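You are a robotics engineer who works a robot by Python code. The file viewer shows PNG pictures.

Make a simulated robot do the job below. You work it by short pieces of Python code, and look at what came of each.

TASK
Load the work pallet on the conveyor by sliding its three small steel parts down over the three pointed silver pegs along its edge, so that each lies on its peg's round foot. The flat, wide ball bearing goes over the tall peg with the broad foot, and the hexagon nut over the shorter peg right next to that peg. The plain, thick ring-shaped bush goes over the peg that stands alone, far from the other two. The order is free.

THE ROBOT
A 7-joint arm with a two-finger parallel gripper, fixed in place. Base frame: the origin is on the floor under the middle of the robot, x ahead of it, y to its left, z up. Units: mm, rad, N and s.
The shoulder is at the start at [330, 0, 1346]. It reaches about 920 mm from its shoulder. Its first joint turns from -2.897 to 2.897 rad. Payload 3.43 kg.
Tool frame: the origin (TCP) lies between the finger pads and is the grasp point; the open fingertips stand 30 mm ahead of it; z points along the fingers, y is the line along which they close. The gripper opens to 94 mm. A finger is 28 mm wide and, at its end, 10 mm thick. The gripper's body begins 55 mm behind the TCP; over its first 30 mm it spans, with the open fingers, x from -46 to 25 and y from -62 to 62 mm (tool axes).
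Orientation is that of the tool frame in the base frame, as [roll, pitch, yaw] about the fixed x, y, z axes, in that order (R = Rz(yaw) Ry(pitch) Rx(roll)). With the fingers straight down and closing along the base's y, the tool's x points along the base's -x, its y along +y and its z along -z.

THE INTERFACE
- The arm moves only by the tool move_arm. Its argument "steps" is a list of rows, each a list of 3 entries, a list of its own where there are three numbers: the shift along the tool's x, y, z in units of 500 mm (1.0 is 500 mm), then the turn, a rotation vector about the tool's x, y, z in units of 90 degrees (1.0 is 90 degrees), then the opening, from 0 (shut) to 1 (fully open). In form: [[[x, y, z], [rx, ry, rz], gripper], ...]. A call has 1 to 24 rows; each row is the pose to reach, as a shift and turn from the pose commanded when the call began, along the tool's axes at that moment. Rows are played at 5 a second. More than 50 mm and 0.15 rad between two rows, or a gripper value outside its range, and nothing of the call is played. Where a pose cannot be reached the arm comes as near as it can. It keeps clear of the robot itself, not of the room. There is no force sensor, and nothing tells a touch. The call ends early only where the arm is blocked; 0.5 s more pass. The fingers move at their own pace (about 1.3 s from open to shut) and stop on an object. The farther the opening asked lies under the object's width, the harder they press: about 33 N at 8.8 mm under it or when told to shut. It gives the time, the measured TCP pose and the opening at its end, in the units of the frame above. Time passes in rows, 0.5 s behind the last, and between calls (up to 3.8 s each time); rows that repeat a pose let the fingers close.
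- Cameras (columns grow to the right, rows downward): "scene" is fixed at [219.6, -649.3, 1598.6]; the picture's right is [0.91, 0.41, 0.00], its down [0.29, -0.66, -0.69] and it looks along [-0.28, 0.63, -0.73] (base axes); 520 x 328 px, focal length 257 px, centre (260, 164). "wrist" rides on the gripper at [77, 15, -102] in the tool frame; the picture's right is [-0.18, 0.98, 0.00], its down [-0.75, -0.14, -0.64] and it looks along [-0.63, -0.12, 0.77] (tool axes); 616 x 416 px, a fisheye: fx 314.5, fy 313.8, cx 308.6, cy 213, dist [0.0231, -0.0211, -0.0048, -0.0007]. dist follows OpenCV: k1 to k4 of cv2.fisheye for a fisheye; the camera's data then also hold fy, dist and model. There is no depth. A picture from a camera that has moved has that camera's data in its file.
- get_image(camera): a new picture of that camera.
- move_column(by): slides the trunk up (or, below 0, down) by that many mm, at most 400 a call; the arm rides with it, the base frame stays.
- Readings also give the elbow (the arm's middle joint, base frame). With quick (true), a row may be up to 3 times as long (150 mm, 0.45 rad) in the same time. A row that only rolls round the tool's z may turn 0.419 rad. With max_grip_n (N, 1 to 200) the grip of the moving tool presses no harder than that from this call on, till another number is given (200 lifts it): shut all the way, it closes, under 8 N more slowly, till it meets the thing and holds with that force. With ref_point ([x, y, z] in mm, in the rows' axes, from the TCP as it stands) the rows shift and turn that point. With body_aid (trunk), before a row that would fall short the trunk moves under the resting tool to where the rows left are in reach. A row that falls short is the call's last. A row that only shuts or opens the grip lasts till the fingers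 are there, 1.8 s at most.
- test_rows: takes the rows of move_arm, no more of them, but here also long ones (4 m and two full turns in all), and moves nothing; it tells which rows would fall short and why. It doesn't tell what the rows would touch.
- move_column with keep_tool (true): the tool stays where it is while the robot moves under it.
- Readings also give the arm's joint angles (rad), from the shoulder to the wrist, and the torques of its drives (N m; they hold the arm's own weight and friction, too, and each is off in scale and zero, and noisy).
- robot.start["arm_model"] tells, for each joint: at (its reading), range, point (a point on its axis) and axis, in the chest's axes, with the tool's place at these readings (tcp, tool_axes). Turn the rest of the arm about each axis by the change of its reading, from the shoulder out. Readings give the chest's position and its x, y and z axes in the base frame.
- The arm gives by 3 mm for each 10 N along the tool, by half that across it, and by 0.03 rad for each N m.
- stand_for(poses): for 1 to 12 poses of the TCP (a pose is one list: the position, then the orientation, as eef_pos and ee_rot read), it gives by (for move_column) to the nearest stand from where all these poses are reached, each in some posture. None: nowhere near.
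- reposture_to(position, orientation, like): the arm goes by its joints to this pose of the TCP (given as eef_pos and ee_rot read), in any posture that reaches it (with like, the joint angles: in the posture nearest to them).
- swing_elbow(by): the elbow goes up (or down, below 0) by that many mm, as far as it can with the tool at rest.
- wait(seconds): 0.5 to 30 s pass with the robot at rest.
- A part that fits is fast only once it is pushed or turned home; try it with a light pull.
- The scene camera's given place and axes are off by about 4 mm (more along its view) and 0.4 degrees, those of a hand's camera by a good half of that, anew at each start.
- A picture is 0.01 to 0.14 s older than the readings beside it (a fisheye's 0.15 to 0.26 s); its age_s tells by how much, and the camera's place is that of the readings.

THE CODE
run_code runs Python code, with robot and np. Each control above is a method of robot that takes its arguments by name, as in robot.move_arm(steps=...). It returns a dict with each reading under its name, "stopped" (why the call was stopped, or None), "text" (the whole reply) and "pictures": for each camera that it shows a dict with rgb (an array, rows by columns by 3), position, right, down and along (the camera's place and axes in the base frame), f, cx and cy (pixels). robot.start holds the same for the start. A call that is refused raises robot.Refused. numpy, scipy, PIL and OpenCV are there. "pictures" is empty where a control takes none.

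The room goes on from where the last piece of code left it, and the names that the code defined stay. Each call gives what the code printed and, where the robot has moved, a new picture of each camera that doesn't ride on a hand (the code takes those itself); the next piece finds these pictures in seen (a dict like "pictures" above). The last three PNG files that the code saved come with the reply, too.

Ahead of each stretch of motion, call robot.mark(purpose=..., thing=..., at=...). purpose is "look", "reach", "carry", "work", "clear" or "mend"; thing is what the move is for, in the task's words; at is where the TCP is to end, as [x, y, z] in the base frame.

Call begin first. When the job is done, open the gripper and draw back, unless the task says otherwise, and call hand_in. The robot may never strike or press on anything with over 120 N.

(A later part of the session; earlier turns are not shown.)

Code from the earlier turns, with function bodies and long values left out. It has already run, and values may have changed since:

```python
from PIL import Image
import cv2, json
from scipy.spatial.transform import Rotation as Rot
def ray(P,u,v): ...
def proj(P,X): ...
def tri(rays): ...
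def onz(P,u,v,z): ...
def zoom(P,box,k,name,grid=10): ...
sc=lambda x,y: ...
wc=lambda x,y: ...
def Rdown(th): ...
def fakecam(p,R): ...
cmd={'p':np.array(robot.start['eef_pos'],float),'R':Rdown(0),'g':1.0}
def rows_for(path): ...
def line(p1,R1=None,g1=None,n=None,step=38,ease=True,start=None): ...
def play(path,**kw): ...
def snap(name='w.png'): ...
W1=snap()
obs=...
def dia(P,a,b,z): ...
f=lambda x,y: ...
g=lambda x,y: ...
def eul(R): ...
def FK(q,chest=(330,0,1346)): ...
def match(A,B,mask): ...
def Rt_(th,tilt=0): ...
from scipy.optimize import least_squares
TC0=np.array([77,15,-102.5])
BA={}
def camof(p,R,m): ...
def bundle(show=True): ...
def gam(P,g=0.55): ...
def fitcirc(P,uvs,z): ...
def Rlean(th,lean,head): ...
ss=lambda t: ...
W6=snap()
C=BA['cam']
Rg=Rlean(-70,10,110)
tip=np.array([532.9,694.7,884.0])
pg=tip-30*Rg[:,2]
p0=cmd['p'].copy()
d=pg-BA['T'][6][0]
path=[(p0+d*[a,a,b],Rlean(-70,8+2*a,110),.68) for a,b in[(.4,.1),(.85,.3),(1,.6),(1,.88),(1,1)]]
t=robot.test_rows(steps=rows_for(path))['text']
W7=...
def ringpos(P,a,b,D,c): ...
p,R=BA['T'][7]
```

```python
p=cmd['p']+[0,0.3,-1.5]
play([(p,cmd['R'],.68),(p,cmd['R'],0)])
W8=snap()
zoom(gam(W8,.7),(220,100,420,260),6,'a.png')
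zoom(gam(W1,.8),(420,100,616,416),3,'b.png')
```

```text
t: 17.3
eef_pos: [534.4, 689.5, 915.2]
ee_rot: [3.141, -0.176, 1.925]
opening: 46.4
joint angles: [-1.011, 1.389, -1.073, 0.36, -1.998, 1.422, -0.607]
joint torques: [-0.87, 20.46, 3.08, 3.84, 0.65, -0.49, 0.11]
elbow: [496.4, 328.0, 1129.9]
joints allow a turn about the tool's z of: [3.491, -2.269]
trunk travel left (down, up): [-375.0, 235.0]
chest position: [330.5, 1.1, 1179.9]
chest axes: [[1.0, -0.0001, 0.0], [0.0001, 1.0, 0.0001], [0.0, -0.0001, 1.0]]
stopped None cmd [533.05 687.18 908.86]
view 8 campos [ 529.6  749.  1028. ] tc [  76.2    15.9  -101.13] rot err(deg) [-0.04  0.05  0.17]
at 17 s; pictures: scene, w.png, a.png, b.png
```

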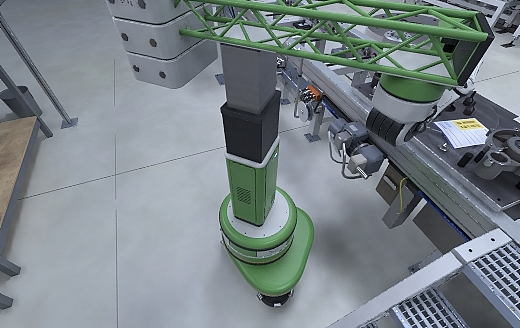

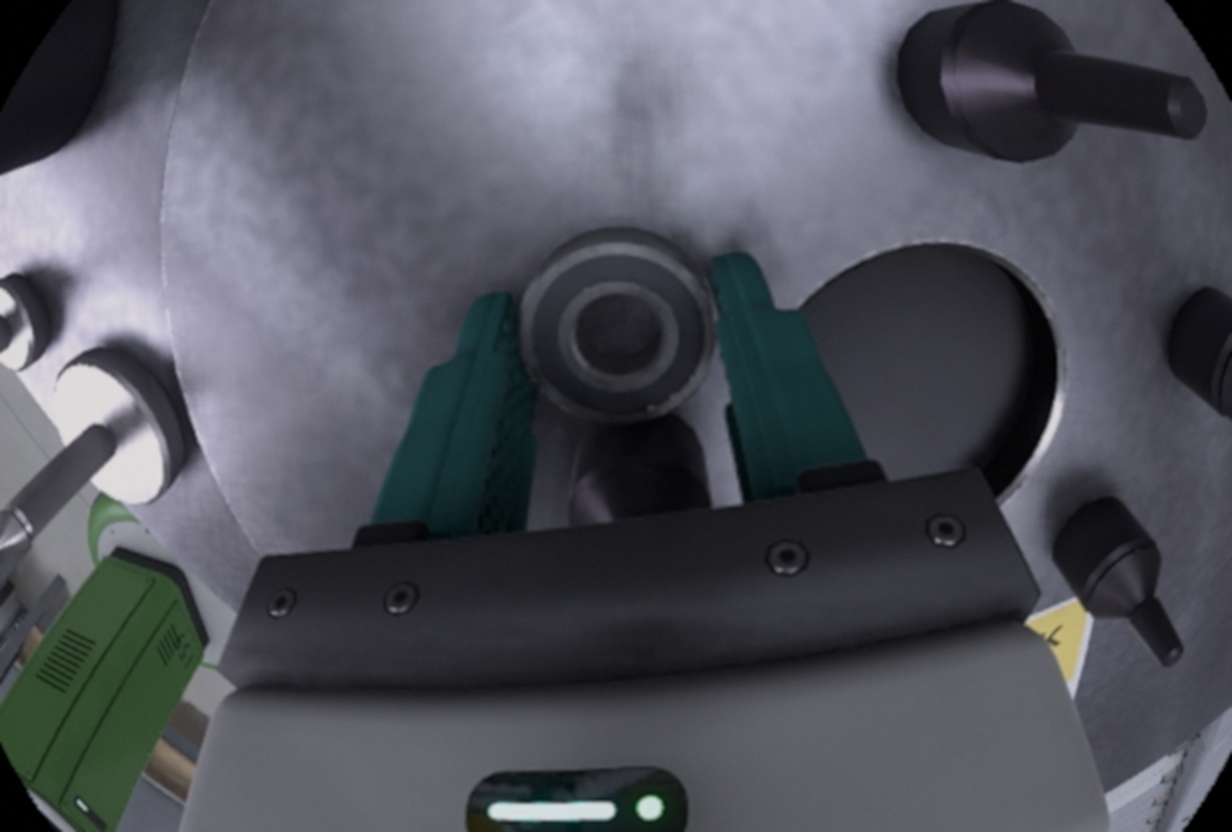

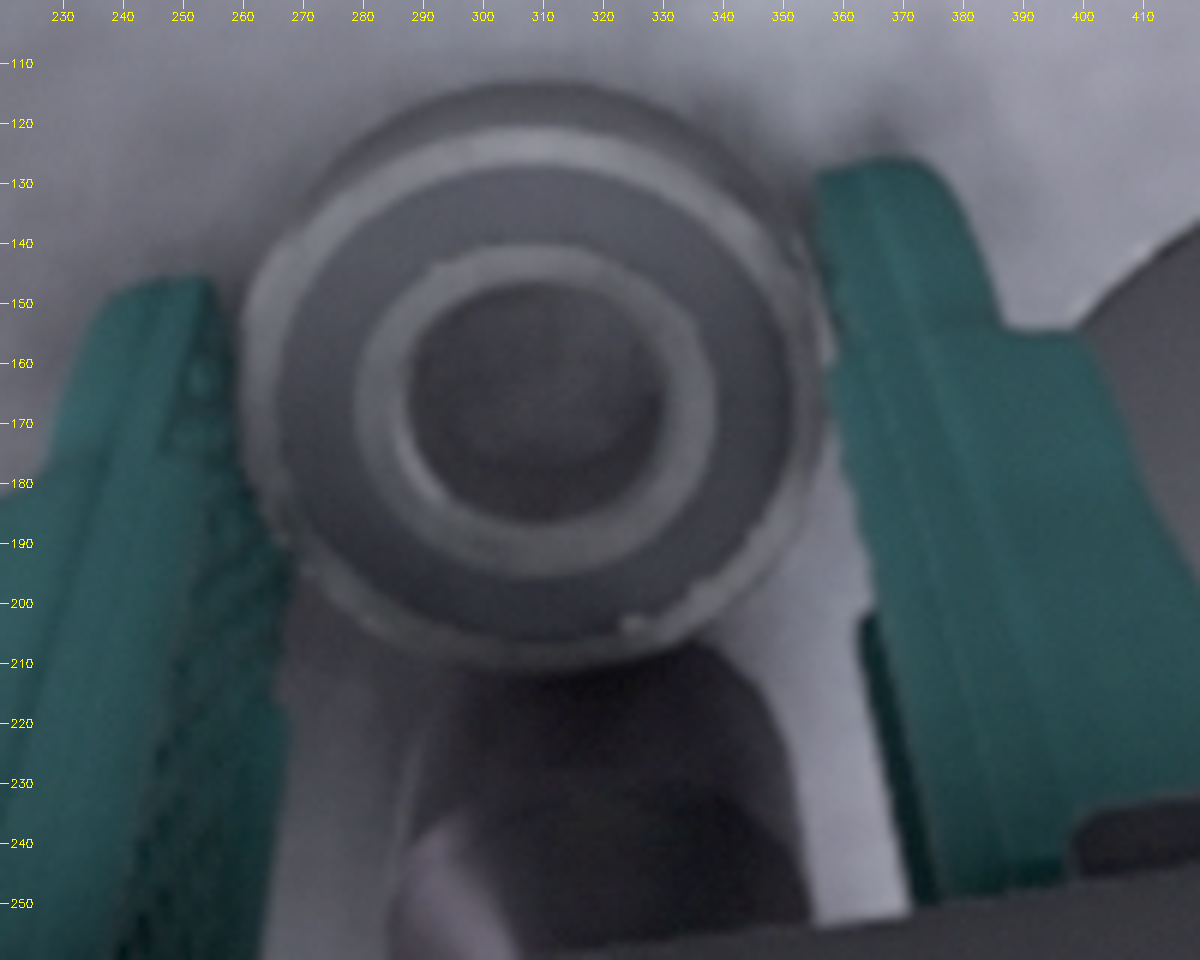

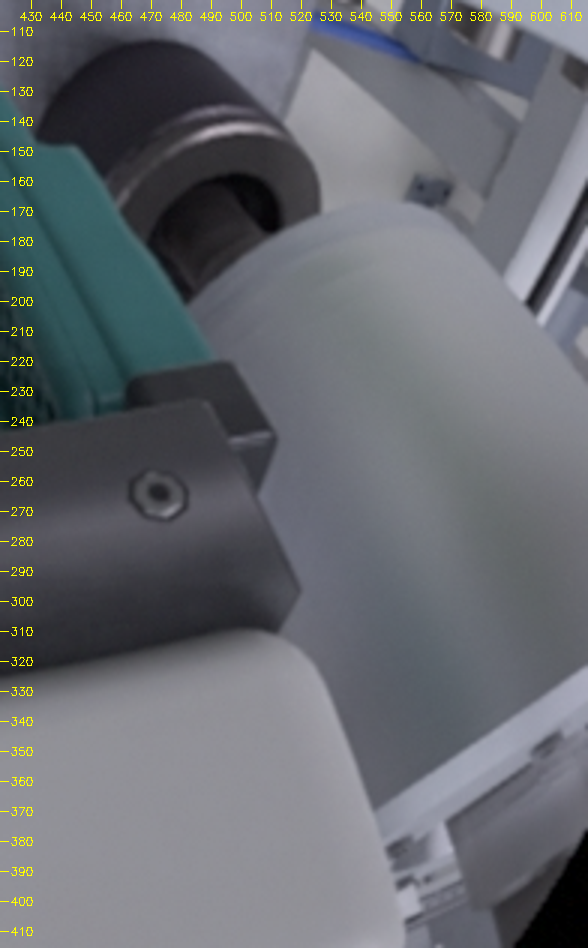

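```python
C=BA['cam']
sil=[(C[1],(590,194)),(C[1],(612,224)),(C[2],(592,322)),(C[2],(578,295)),(C[0],(600.5,185))]
for P_,uv in sil:
    o,d=ray(P_,*uv);q=np.array([313,771])-o[:2];dd=d[:2]/np.linalg.norm(d[:2]);print('r',dd[0]*q[1]-dd[1]*q[0],'heading',np.degrees(np.arctan2(dd[1],dd[0])),'z',o[2]+d[2]/np.linalg.norm(d[:2])*(q@dd))
for uv in[(545,372),(580,347),(545,167)]:
    o,d=ray(C[1],*uv);q=np.array([313,771])-o[:2];dd=d[:2]/np.linalg.norm(d[:2]);lat=dd[0]*q[1]-dd[1]*q[0];s=q@dd-np.sqrt(max(65**2-lat**2,0));print('z',o[2]+d[2]/np.linalg.norm(d[:2])*s)
Image.fromarray(seen['scene']['rgb']).crop((340,0,520,200)).resize((900,1000),Image.LANCZOS).save('s.png')
TCAM=camof(np.zeros(3),np.eye(3),BA['m'])
hb=ringpos(TCAM,(265.4,167.3),(351.7,166.3),39.9,(308.6,167.6));print('bearing top centre in tool',hb)
# hand outline for clearance checks (tool frame)
def handpts():
    P=[]
    for z in np.arange(-55,-125,-10):
        for x in np.linspace(-46,31,8):
            for y in np.linspace(-62,62,9):P.append((x,y,z))
    for z in np.arange(-125,-265,-15):
        for a in np.arange(0,360,20):P.append((58*np.cos(np.radians(a)),58*np.sin(np.radians(a)),z))
    for x in(55,77,100):
        for y in(-10,15,40):
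            for z in(-85,-105,-125):P.append((x,y,z))
    return np.array(P)
HP=handpts()
def clear_shaft(path):
    m=[]
    for p,R,g in path:
        X=p+BA['off']+HP@R.T;X=X[(X[:,2]>980)&(X[:,2]<1175)]
        m.append(np.min(np.hypot(X[:,0]-313,X[:,1]-771))-66 if len(X) else 999)
    return np.round(m)
Rp=Rlean(10,10,190)
tt=BA['X']['tt'];p1=np.r_[tt[:2],944+13+14]-Rp@hb-BA['off'];print(p1)
p0=cmd['p'].copy();n=16;path=[]
for i in range(1,n+1):
    t=i/n;a=ss((t-.17)/.83);b=ss((t-.12)/.88)
    th=-70+80*b
    path.append((p0+(p1-p0)*[a,a,ss(t/.45)]+np.array([-.4,1,0])*1.5*np.sin(np.pi*min(t/.4,1)),Rlean(th,10,th+180),0))
for q in path:print(q[0]+BA['off']+q[1]@hb)
print(clear_shaft(path),robot.test_rows(steps=rows_for(path))['text'])
```

```text
r -63.006223837036345 heading 114.74190713767408 z 1027.0609818537184
r -61.55257390187013 heading 114.38447932874921 z 1059.4349329840948
r 67.51308132178448 heading 101.88615362862444 z 1036.6473314326665
r 67.95092244085129 heading 101.74614223805668 z 1018.5104295567885
r 51.07733528473091 heading 57.52564925244623 z 980.1991531587911
z 1129.6786978904547
z 1129.0107075489282
z 1004.8579734220198
bearing top centre in tool [ 1.29 -0.19 21.53]
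[350.87 618.68 988.54]
[532.5  695.11 895.5 ]
[532.29 695.65 906.35]
[531.84 695.76 921.29]
[527.11 693.83 937.77]
[517.38 689.6  953.23]
[503.59 683.51 965.1 ]
[486.51 676.49 970.82]
[467.12 668.83 971.  ]
[446.54 660.6  971.  ]
[425.72 652.2  971.  ]
[405.6  644.02 971.  ]
[387.12 636.46 971.  ]
[371.18 629.91 971.  ]
[358.68 624.77 971.  ]
[350.52 621.4  971.  ]
[347.6  620.19 971.  ]
[112. 110. 110. 107.  92.  73.  54.  40.  27.   9.   8.  21.  23.  23.
  25.  26.] every row is in reach
at 17 s; pictures: scene, s.png
```

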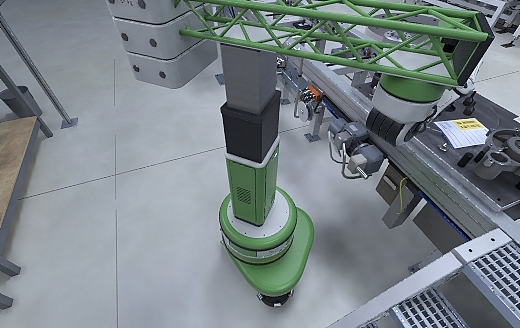

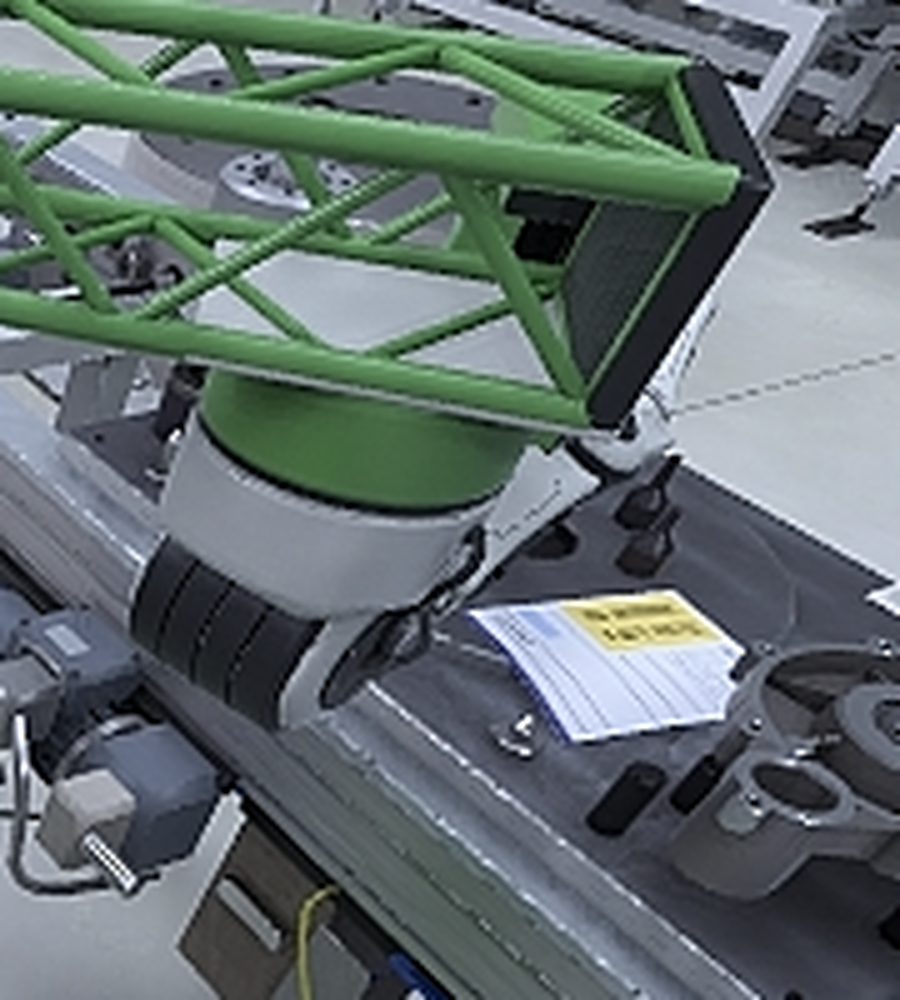

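```python
n=17;path=[]
for i in range(1,n+1):
    t=i/n;a=ss((t-.15)/.85);u=np.clip((t-.1)/.78,0,1);b=.5*u+.5*ss(u)
    th=-70+80*b
    path.append((p0+(p1-p0)*[a,a,ss(t/.45)]+np.array([-.4,1,0])*1.5*np.sin(np.pi*min(t/.3,1))+np.array([0,-24,0])*np.sin(np.pi*a),Rlean(th,10,th+180),0))
for q in path[:9]:print(q[0]+BA['off']+q[1]@hb)
t=robot.test_rows(steps=rows_for(path))['text'];cl=clear_shaft(path)
print(cl,t,max(np.linalg.norm(Rot.from_matrix(path[i][1].T@path[i+1][1]).as_rotvec()) for i in range(n-1)))
if t.startswith('every') and cl.min()>20:
    robot.mark(purpose='carry',thing='ball bearing',at=[351,621,906])
    play(path);W9=snap()
    zoom(gam(W9,.8),(220,40,420,220),6,'a.png')
```

```text
[532.44 695.27 895.05]
[532.14 695.78 904.81]
[531.29 695.25 918.47]
[526.49 690.88 933.89]
[517.6  682.83 948.94]
[504.94 672.97 961.48]
[489.52 661.69 969.37]
[472.15 650.16 971.  ]
[453.57 639.69 971.  ]
[111. 110. 110. 100.  87.  73.  62.  54.  40.  31.  31.  38.  36.  31.
  28.  27.  26.] every row is in reach 0.13142198234025712
t: 21.5
eef_pos: [353.3, 620.6, 990.6]
ee_rot: [3.141, -0.172, -2.968]
opening: 46.3
joint angles: [-1.002, 1.337, -1.047, 0.963, -1.901, 1.82, -1.438]
joint torques: [0.04, 24.03, 7.67, 3.88, 1.47, -0.01, -0.04]
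elbow: [500.0, 327.3, 1113.4]
joints allow a turn about the tool's z of: [4.538, -1.571]
trunk travel left (down, up): [-375.0, 235.0]
chest position: [330.2, 0.8, 1178.5]
chest axes: [[1.0, 0.0, -0.0001], [0.0, 1.0, -0.0002], [0.0001, 0.0002, 1.0]]
stopped None cmd [350.87 618.68 988.54]
view 9 campos [ 294.   624.4 1105.1] tc [  76.68   13.98 -102.79] rot err(deg) [ 0.1  -0.05 -0.25]
at 21 s; pictures: scene, w.png, a.png
```

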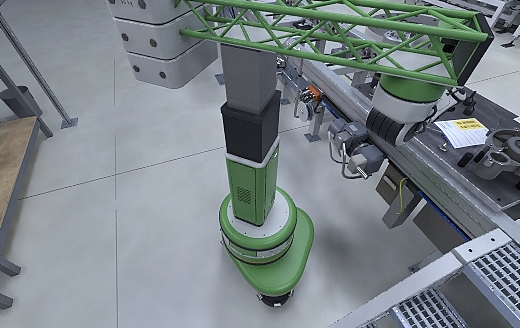

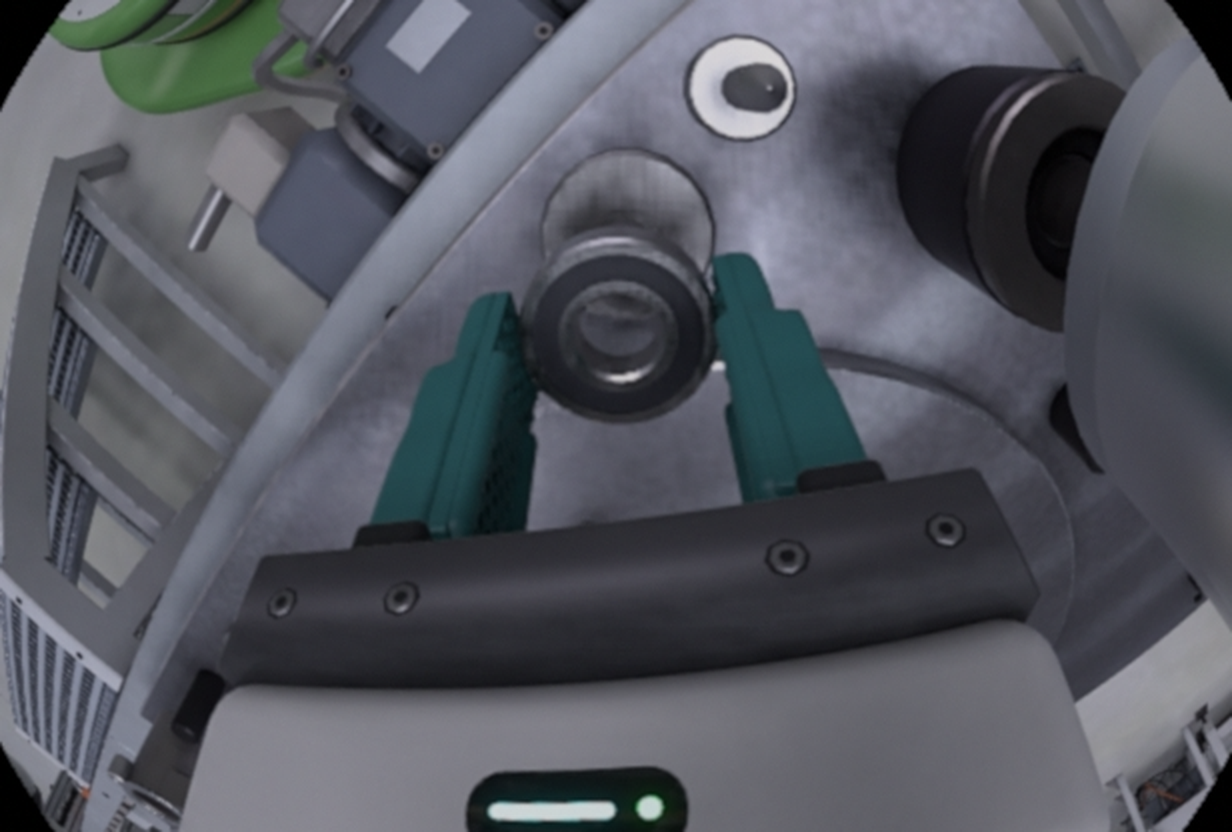

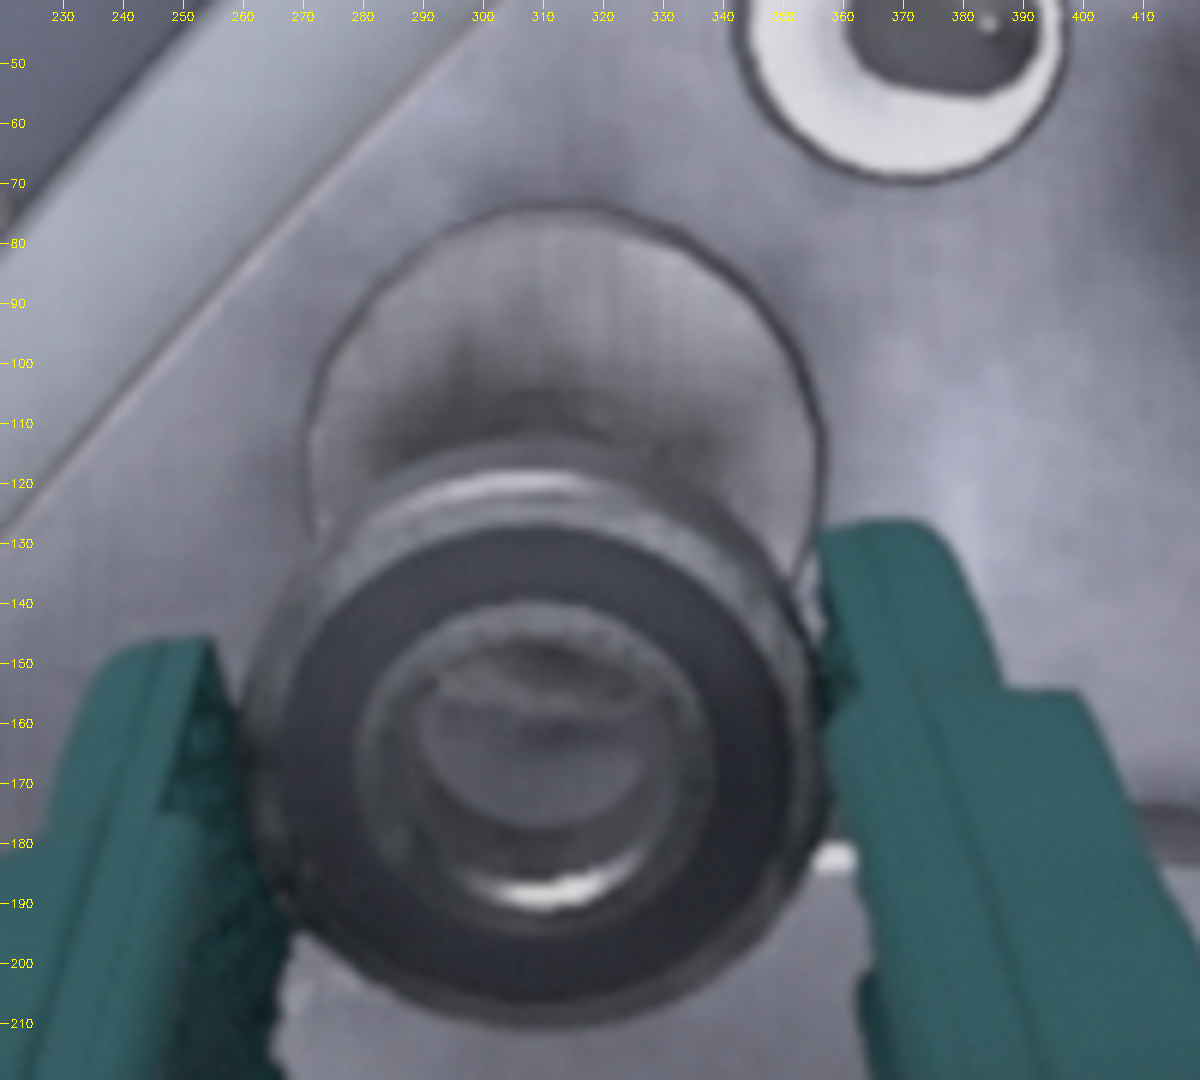

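```python
def edgefit(P,c,z,r,w=2.5,angs=None,pol=0,show=None):
    # fit a level circle to the strongest radial edge near radius r (pol +1: brighter inside, -1: darker inside)
    from scipy.ndimage import map_coordinates
    g=cv2.GaussianBlur(P['rgb'].astype(np.float32).mean(2),(0,0),.6);c=np.array(c[:2],float)
    for it in range(3):
        E=[];rr=np.arange(r-w,r+w,.05)
        for a in (np.arange(0,360,6) if angs is None else angs):
            e=np.array([np.cos(np.radians(a)),np.sin(np.radians(a))]);X=np.c_[c+rr[:,None]*e,np.full(len(rr),z)];uv=proj(P,X)
            s=map_coordinates(g,[uv[:,1],uv[:,0]],order=3);d=-np.gradient(s);d=np.abs(d) if pol==0 else d*pol
            j=np.argmax(d)
            if 2<j<len(rr)-3:E.append(X[j,:2])
        E=np.array(E);s=least_squares(lambda x:np.hypot(*(E-x[:2]).T)-x[2],np.r_[c,r],loss='cauchy',f_scale=.2);c,r=s.x[:2],s.x[2];w=max(1.2,w*.7)
    return c,r,np.median(np.abs(s.fun)),len(E)
def cam_raw(W): return camof(W['position']-W['Rt']@TC0,W['Rt'],BA['m'])
P=cam_raw(W9)
c,r,e,nn=edgefit(P,BA['X']['tf'],872.4,32.5,4,np.arange(90,290,5),1);print('tf',c,r,e,nn);obs['tf'][9]=tuple(proj(P,np.r_[c,872.4])[0])
c,r,e,nn=edgefit(P,BA['X']['sf'],872.4,18,3,np.arange(110,420,6),1);print('sf',c,r,e,nn);obs['sf'][9]=tuple(proj(P,np.r_[c,872.4])[0])
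for k in (1,5):
    Pk=BA['cam'][k]
    c,r,e,nn=edgefit(Pk,BA['X']['tf'],872.4,32.,2,None,1);print(k,'tf',c,r,e,nn);obs['tf'][k]=tuple(proj(Pk,np.r_[c,872.4])[0])
    c,r,e,nn=edgefit(Pk,BA['X']['sf'],872.4,18.,2,None,1);print(k,'sf',c,r,e,nn);obs['sf'][k]=tuple(proj(Pk,np.r_[c,872.4])[0])
obs['st'][9]=(384.3,43.3);W9['usecmd']=True
bundle()
hb=ringpos(TCAM,(265.4,167.3),(351.7,166.3),39.9,(308.6,167.4))
p,R=BA['T'][9];print('bearing top',p+R@hb,'tip px',proj(BA['cam'][9],BA['X']['tt']))
```

```text
tf [348.19 619.86] 34.00250759292444 0.8003465061838604 32
sf [289.19 660.54] 17.10002309482656 0.5236655313359311 36
1 tf [347.64 620.45] 32.322657709907354 0.29504933165584646 19
1 sf [292.35 660.86] 17.441508565699685 0.5353310688669612 36
5 tf [348.08 619.49] 32.00073415471699 0.40561479964720704 37
5 sf [291.83 660.68] 17.621449658746258 0.3236037951592827 39
cost 41.26821072608792 312 mount [-0.58 -1.72  0.47] [-0.16 -0.08 -0.03] [13.43  1.04] off [1.83 2.4  3.23]
0 [ 191.46  351.77 1139.85] [0.46 0.67 0.65] [ 0.02 -0.    0.  ]
1 [ 402.61  592.6  1063.13] [2.61 2.6  3.13] [-0.02  0.2  -0.06]
2 [466.02 669.46 978.98] [1.02 2.46 3.98] [ 0.27 -0.1  -0.1 ]
3 [465.56 671.01 980.38] [0.56 4.01 5.38] [ 0.12 -0.04 -0.11]
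4 [465.78 670.49 933.91] [2.08 2.06 2.08] [ 0.1  -0.13 -0.06]
5 [522.11 688.14 987.05] [1.28 2.53 2.37] [ 0.01 -0.01 -0.01]
6 [522.4  688.64 935.66] [1.57 3.03 2.99] [-0.12 -0.06 -0.05]
7 [534.8  689.25 915.3 ] [1.75 2.36 4.94] [ 0.1   0.16 -0.05]
9 [353.8  620.18 990.95] [2.94 1.5  2.41] [ 0.09 -0.07 -0.26]
brg [467.9  668.66 892.47] [0.9  0.89 2.26]
nut [489.31 604.53 889.83] [1.32 0.57 2.81]
bush [539.87 554.25 899.56] [1.51 0.71 2.05]
tf [347.84 620.21 872.59] [0.63 0.54 1.13]
tt [347.42 620.28 943.85] [0.64 0.55 0.95]
sf [290.68 661.13 871.72] [0.81 0.63 1.14]
st [291.13 660.76 921.52] [0.7  0.6  1.04]
hole [218.99 714.44 864.11] [0.94 0.82 1.13]
paperB [567.16 511.77 879.16] [2.03 1.04 2.69]
paperC [760.05 625.76 872.29] [6.46 1.26 4.37]
brg2 [532.79 694.96 893.22] [0.61 1.43 4.01]
pC [601.62 774.35 956.32] [1.44 0.78 1.78]
pD [716.07 651.74 944.28] [1.46 0.73 0.95]
paper z 879.4503366362309
bearing top [348.84 619.18 969.94] tip px [[311.95 146.91]]
at 21 s; pictures: none, as the robot has not moved
```

```python
c,r=fitcirc(BA['cam'][9],[(270.7,115),(313,74.2),(356.2,116),(290,81),(340,86),(272.3,130),(352,136),(275,98),(352.5,100)],872.4);print(c,r)
p,R=BA['T'][9];cur=p+R@hb
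tgt=np.r_[(c+BA['X']['tt'][:2])/2,872.5+13+4];d=tgt-cur;print(d)
assert np.linalg.norm(d[:2])<3
p0=cmd['p'].copy()
path=[(p0+d*[a,a,b],cmd['R'],0) for a,b in[(.8,.05),(1,.14),(1,.25),(1,.38),(1,.53),(1,.69),(1,.84),(1,.95),(1,1)]]
play(path);W10=snap()
zoom(gam(W10,.8),(220,60,420,240),6,'a.png')
```

```text
[347.9 619.9] 32.24509012251755
[ -1.18   0.91 -80.44]
t: 23.7
eef_pos: [350.0, 622.1, 910.4]
ee_rot: [3.141, -0.172, -2.968]
opening: 46.3
joint angles: [-0.998, 1.239, -1.112, 0.934, -1.939, 1.698, -1.477]
joint torques: [0.32, 23.72, 7.78, 4.47, 1.39, -0.01, 0.02]
elbow: [495.2, 321.2, 1073.3]
joints allow a turn about the tool's z of: [4.712, -1.396]
trunk travel left (down, up): [-375.0, 235.0]
chest position: [330.2, 0.7, 1178.5]
chest axes: [[1.0, 0.0, -0.0001], [0.0, 1.0, -0.0002], [0.0001, 0.0002, 1.0]]
stopped None cmd [349.69 619.59 908.1 ]
view 10 campos [ 292.   626.9 1024.3] tc [  75.18   14.75 -102.42] rot err(deg) [ 0.11 -0.03 -0.25]
at 24 s; pictures: scene, w.png, a.png
```

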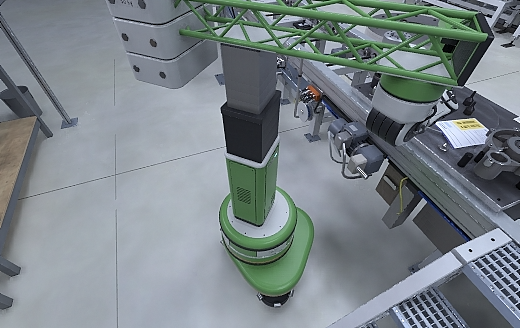

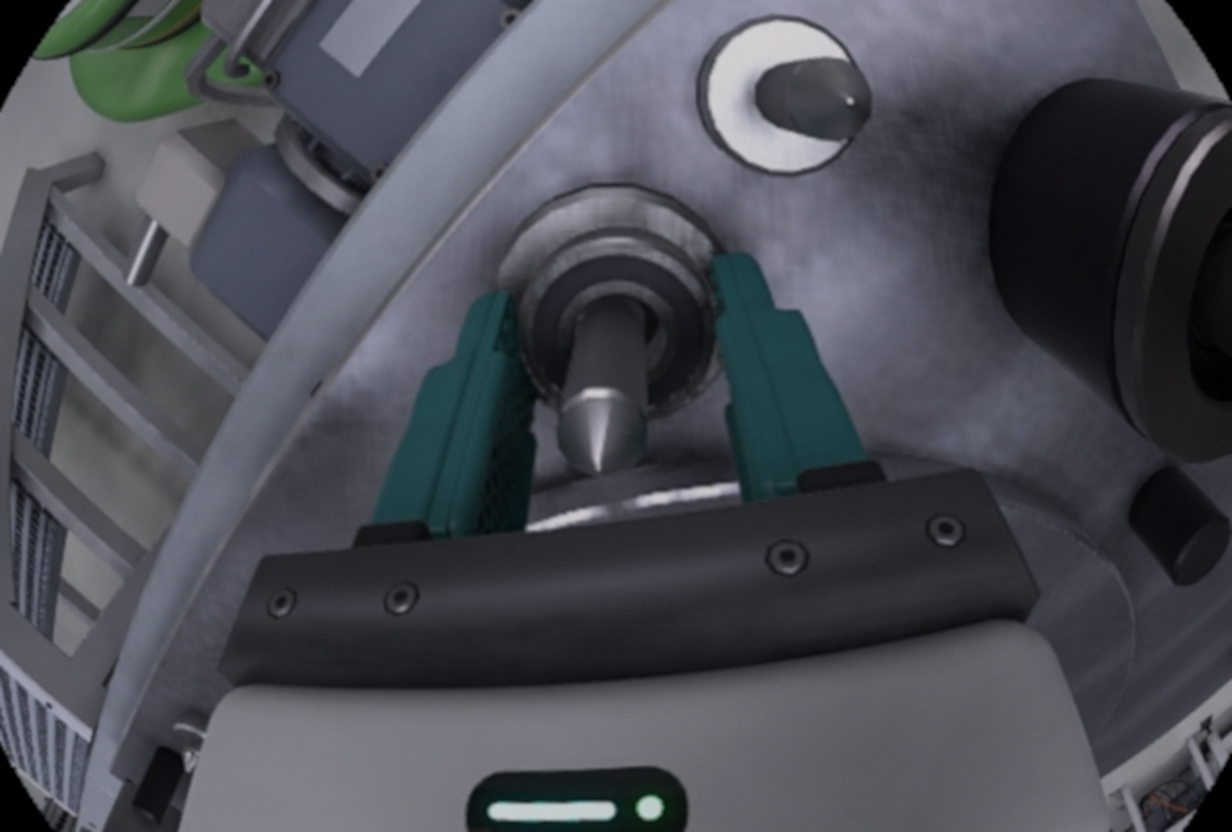

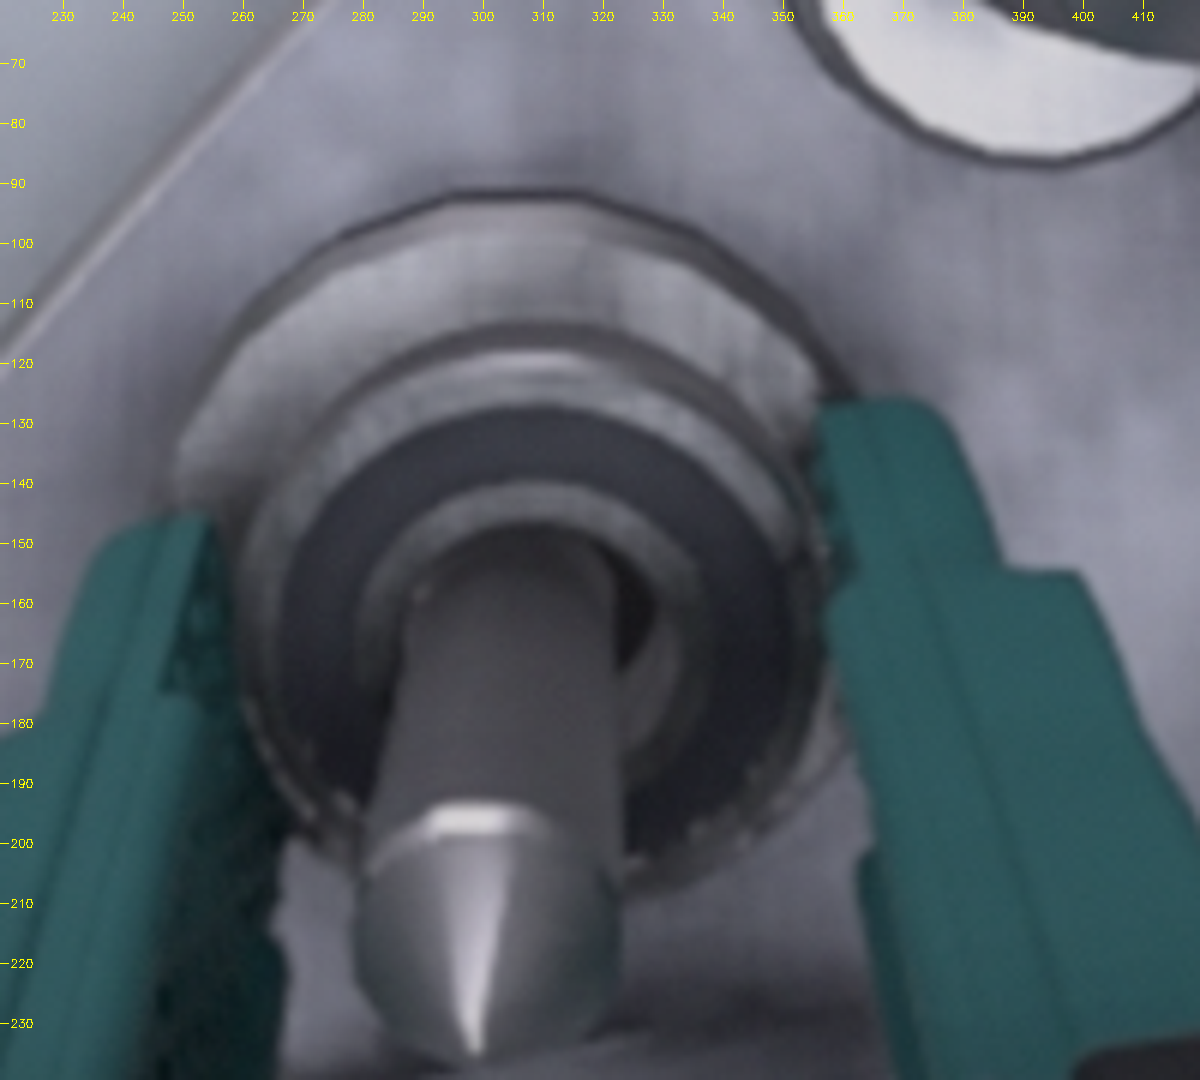

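```python
obs['tt'][10]=(298.7,235.2);obs['st'][10]=(424.8,50.2);W10['usecmd']=True
zoom(W10,(335,0,455,100),8,'a.png')
P=cam_raw(W10)
c,r,e,nn=edgefit(P,BA['X']['sf'],872.2,17.5,2,np.arange(130,400,6),1);print('sf',c,r,e,nn);obs['sf'][10]=tuple(proj(P,np.r_[c,872.2])[0]);print(obs['sf'][10])
del obs['sf'][9]
obs['tf'][9]=tuple(proj(BA['cam'][9],[347.9,619.9,872.4])[0])
bundle()
p,R=BA['T'][10];top=p+R@hb;print('bearing top',top)
P=BA['cam'][10]
# thickness from the outer wall's lower edge and from the bore
for uv,rad,sg in[((308.6,113),23.2,-1),((308.6,177.7),10.5,1)]:
    o,d=ray(P,*uv);q=top[:2]-o[:2];dd=d[:2]/np.linalg.norm(d[:2]);s=q@dd+sg*rad;print('lower edge z',o[2]+d[2]/np.linalg.norm(d[:2])*s)
for z in (870,872.4,875):print(z,fitcirc(P,[(249,135),(259,118),(274,105.5),(294,98.5),(315,98),(334,103.5),(350,115)],z),fitcirc(BA['cam'][9],[(271.5,115),(313,76.5),(355,116),(291,83),(339,87),(275.7,99),(351.5,100.5)],z))
# nut corners
for k,cs in[(4,[(158.7,90.5),(169,66.3),(198,63.5),(213.3,88.5),(201.5,112.8),(175,113.2)]),(2,[(188.5,68.3),(199,48.7),(221.5,47),(234,67),(222.5,87),(201.3,87.2)])]:
    X=np.array([onz(BA['cam'][k],u,v,889.8) for u,v in cs]);c=X.mean(0);a=np.degrees(np.arctan2(*(X-c)[:,1::-1].T))%60;print(c,a,np.linalg.norm(X-c,axis=1))
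```

```text
sf [290.15 660.37] 17.916023060115645 0.3474084748386872 23
(np.float64(393.00479794759434), np.float64(44.478745200984974))
cost 41.71298569203842 328 mount [-0.54 -1.68  0.32] [-0.14 -0.06 -0.05] [13.45  1.11] off [1.76 2.45 3.09]
0 [ 191.49  351.61 1139.81] [0.49 0.51 0.61] [ 0.01  0.   -0.  ]
1 [ 402.51  592.48 1063.11] [2.51 2.48 3.11] [-0.03  0.2  -0.06]
2 [465.98 669.44 978.87] [0.98 2.44 3.87] [ 0.27 -0.09 -0.1 ]
3 [465.51 670.99 980.31] [0.51 3.99 5.31] [ 0.12 -0.04 -0.11]
4 [465.69 670.45 933.81] [1.99 2.03 1.98] [ 0.1  -0.13 -0.06]
5 [522.11 688.08 987.01] [1.28 2.47 2.33] [ 0.   -0.01 -0.  ]
6 [522.39 688.6  935.62] [1.56 3.   2.94] [-0.12 -0.06 -0.05]
7 [534.78 689.23 915.25] [1.74 2.34 4.89] [ 0.1   0.16 -0.05]
9 [353.62 620.11 990.86] [2.76 1.43 2.32] [ 0.1  -0.06 -0.25]
10 [351.37 622.66 910.77] [1.69 3.07 2.66] [ 0.1  -0.06 -0.26]
brg [467.92 668.69 892.09] [0.9  0.88 2.22]
nut [489.37 604.43 889.53] [1.32 0.55 2.81]
bush [539.95 554.1  899.43] [1.51 0.69 2.05]
tf [347.52 619.86 872.39] [0.58 0.5  1.11]
tt [347.27 620.07 943.86] [0.55 0.44 0.93]
sf [290.17 661.09 871.61] [0.7  0.57 1.14]
st [291.18 660.5  921.5 ] [0.62 0.54 1.03]
hole [218.73 714.22 864.03] [0.88 0.77 1.12]
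paperB [567.31 511.56 878.98] [2.02 1.01 2.69]
paperC [760.34 625.75 872.12] [6.46 1.26 4.37]
brg2 [532.79 694.94 893.18] [0.6  1.43 4.02]
pC [601.57 774.39 956.44] [1.44 0.77 1.77]
pD [716.17 651.79 944.26] [1.44 0.72 0.95]
paper z 879.2806394088196
bearing top [346.4  621.66 889.75]
lower edge z 879.8449309710252
lower edge z 877.7778306519832
870 (array([349.07, 619.79]), np.float64(32.00827432056293)) (array([348.56, 619.73]), np.float64(31.62593099729939))
872.4 (array([348.19, 619.88]), np.float64(31.511414791197467)) (array([348.01, 619.76]), np.float64(31.30252931702344))
875 (array([347.24, 619.99]), np.float64(30.97315030105481)) (array([347.41, 619.8 ]), np.float64(30.952177496739388))
[489.63 604.47 889.8 ] [15.43 16.71 15.26 16.13 15.45 16.08] [14.81 14.58 15.18 14.59 14.85 14.82]
[489.61 604.43 889.8 ] [15.22 14.68 16.53 16.28 13.58 16.6 ] [14.79 14.4  15.   14.76 14.74 14.81]
at 24 s; pictures: a.png
```

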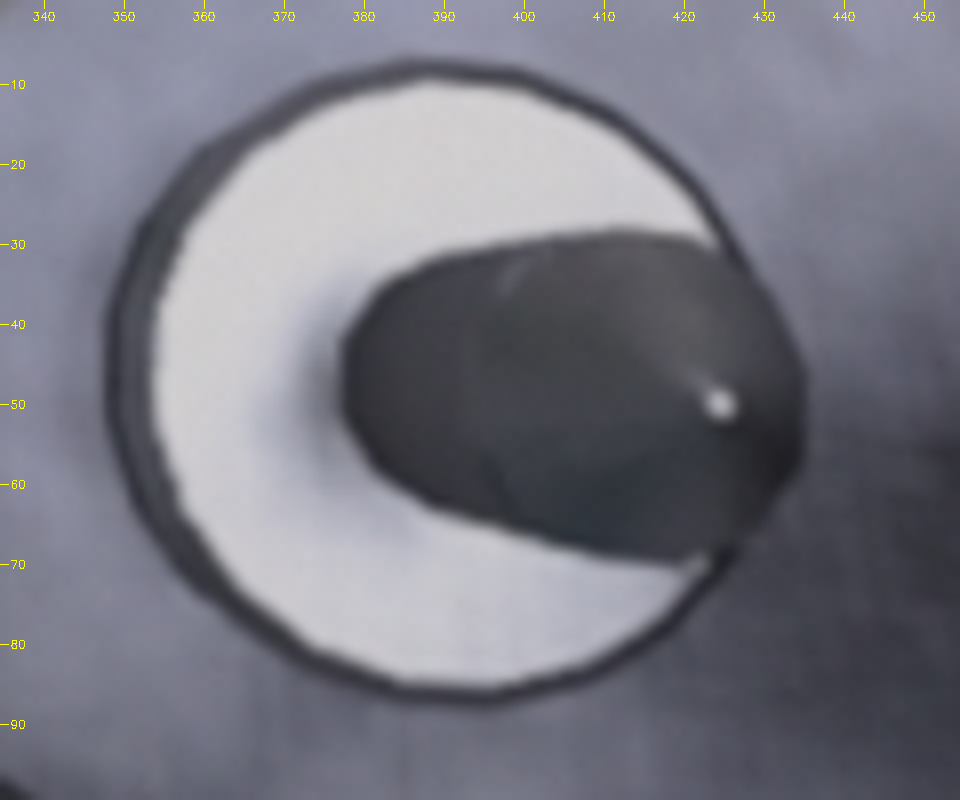

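```python
p=cmd['p']+[0.9,-1.4,-4.6]
play([(cmd['p']+[0.6,-1,-3],cmd['R'],0),(p,cmd['R'],0),(p,cmd['R'],0)])
W11=snap('w0.png')
robot.mark(purpose='clear',thing='ball bearing',at=[float(x) for x in p+BA['off']])
play([(p,cmd['R'],.62)])
W12=snap()
a=np.hstack([gam(W,.8)['rgb'][80:250,230:390] for W in (W11,W12)])
Image.fromarray(a).resize((1600,850),Image.BICUBIC).save('a.png')
```

```text
t: 24.4
eef_pos: [352.3, 622.3, 911.6]
ee_rot: [3.141, -0.174, -2.968]
opening: 46.3
joint angles: [-1.004, 1.222, -1.075, 0.935, -1.976, 1.714, -1.487]
joint torques: [0.69, 18.59, 4.33, 2.92, 0.39, 0.13, 0.01]
elbow: [491.4, 316.7, 1069.4]
joints allow a turn about the tool's z of: [4.712, -1.396]
trunk travel left (down, up): [-375.0, 235.0]
chest position: [329.4, 0.3, 1181.6]
chest axes: [[1.0, 0.0001, 0.0], [-0.0001, 1.0, -0.0001], [0.0, 0.0001, 1.0]]
stopped None cmd [350.59 618.19 903.5 ]
view 11 campos [ 293.8  626.  1025.2] tc [  75.71   13.64 -102.08] rot err(deg) [ 0.03 -0.08 -0.2 ]
t: 25.2
eef_pos: [352.4, 622.4, 910.4]
ee_rot: [3.141, -0.172, -2.966]
opening: 58.0
joint angles: [-1.004, 1.222, -1.075, 0.932, -1.976, 1.714, -1.491]
joint torques: [0.68, 18.64, 3.71, 3.35, 0.58, 0.56, 0.08]
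elbow: [491.4, 316.7, 1069.4]
joints allow a turn about the tool's z of: [4.712, -1.396]
trunk travel left (down, up): [-375.0, 235.0]
chest position: [329.4, 0.4, 1181.5]
chest axes: [[1.0, 0.0, 0.0], [0.0, 1.0, -0.0001], [0.0, 0.0001, 1.0]]
stopped None cmd [350.59 618.19 903.5 ]
view 12 campos [ 294.   626.4 1025.2] tc [  75.62   14.09 -103.39] rot err(deg) [ 0.09 -0.15 -0.12]
at 25 s; pictures: scene, w0.png, w.png, a.png
```

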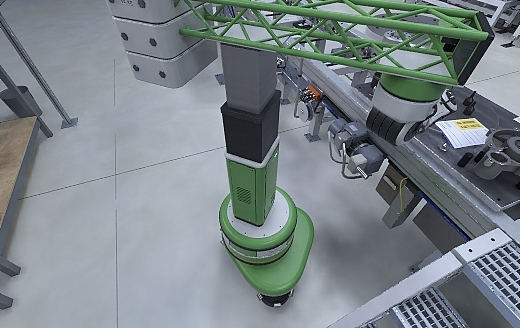

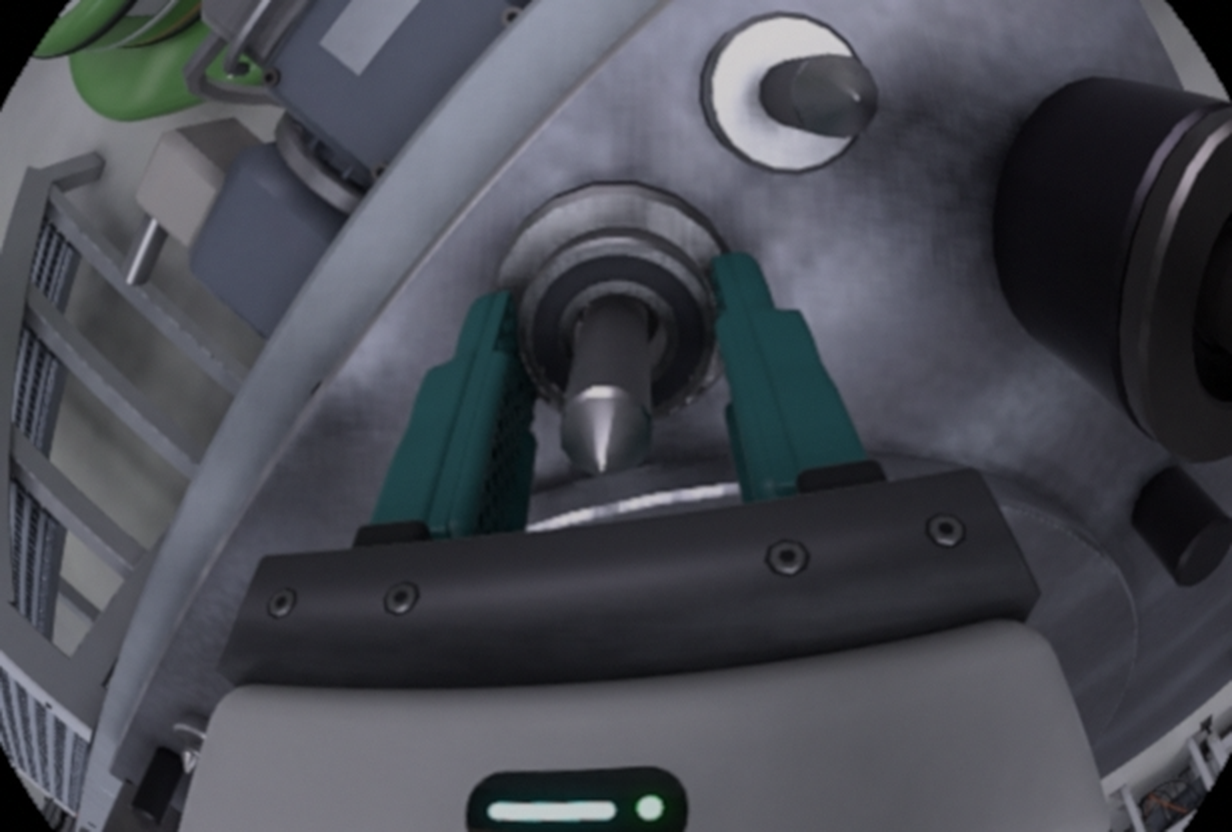

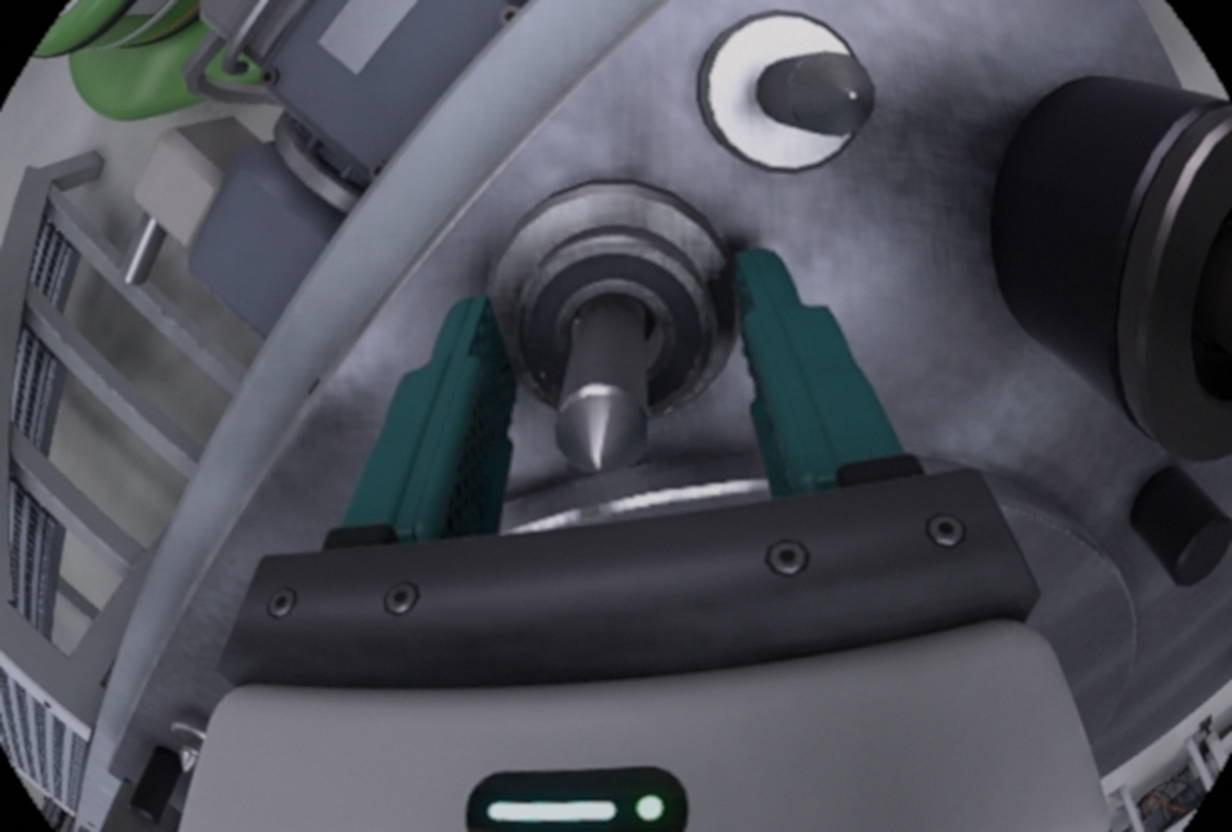

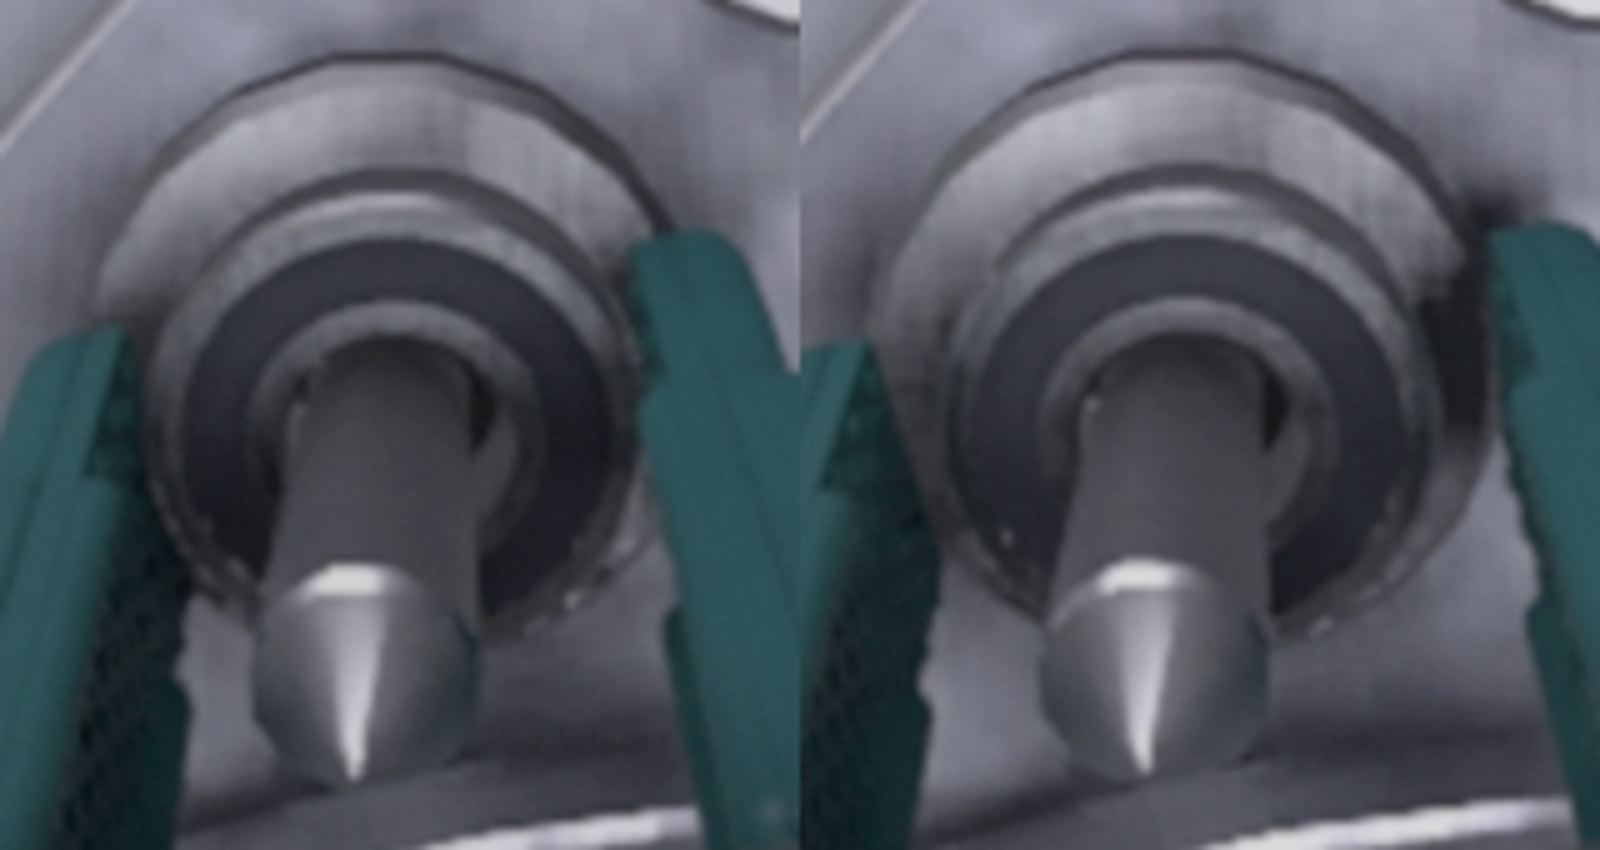

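```python
from scipy.interpolate import PchipInterpolator as PC
def spl(keys,n):
    # keys: (t, x,y,z, theta, leanx, leany), true TCP positions; smooth start and end
    K=np.array(keys,float);f=PC(K[:,0],K[:,1:]);out=[]
    for i in range(1,n+1):
        t=i/n;s=.6*t+.4*ss(t);v=f(s)
        out.append((v[:3]-BA['off'],Rlean(v[3],np.hypot(v[4],v[5]),np.degrees(np.arctan2(v[5],v[4])))))
    return out
L=lambda a,h:(a*np.cos(np.radians(h)),a*np.sin(np.radians(h)))
def chk(path):
    q=[(cmd['p'],cmd['R'],0)]+path
    print('step',max(np.linalg.norm(q[i+1][0]-q[i][0]) for i in range(len(path))),'rot',max(np.linalg.norm(Rot.from_matrix(q[i][1].T@q[i+1][1]).as_rotvec()) for i in range(len(path))))
    cl=clear_shaft(path);t=robot.test_rows(steps=rows_for(path))['text'];print(cl,t);return t.startswith('every') and cl.min()>15
Rn=Rlean(75.7,10,75.7);pn=np.array([489.5,604.4,885.0])-31.5*Rn[:,2];pn[2]=916.5;print(pn)
a=cmd['p']+BA['off']
keys=[(0,*a,10,*L(10,190)),(.14,a[0]+1,a[1]-.5,a[2]+35,10,*L(10,190)),(.3,a[0]+25,a[1]-3,a[2]+68,14,*L(9,185)),(.55,430,600,985,42,*L(6,130)),(.8,480,597,970,68,*L(9,83)),(1,pn[0],pn[1],946,75.7,*L(10,75.7))]
pp=spl(keys,17);path=[(p,R,.62 if i<7 else .48) for i,(p,R) in enumerate(pp)]
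for q in path:print(q[0]+BA['off']+33*q[1][:,2])
ok=chk(path)
```

```text
[488.15 599.1  916.5 ]
[346.79 619.59 884.52]
[347.1  619.42 896.31]
[347.69 619.15 908.84]
[352.84 618.69 923.1 ]
[364.46 617.88 936.92]
[377.09 616.36 943.81]
[391.75 612.01 947.88]
[408.18 606.54 950.79]
[424.55 602.9  952.14]
[440.99 602.23 951.09]
[458.47 601.98 947.37]
[472.86 601.98 942.32]
[480.83 602.13 937.18]
[484.73 602.52 931.6 ]
[487.53 603.15 925.35]
[489.09 603.9  919.13]
[489.56 604.65 913.5 ]
step 17.974774085559915 rot 0.16768733457298918
[ 27.  27.  28.  30.  34.  41.  55.  70.  82.  89.  96. 103. 106. 107.
 108. 108. 108.] every row is in reach
at 25 s; pictures: scene
```

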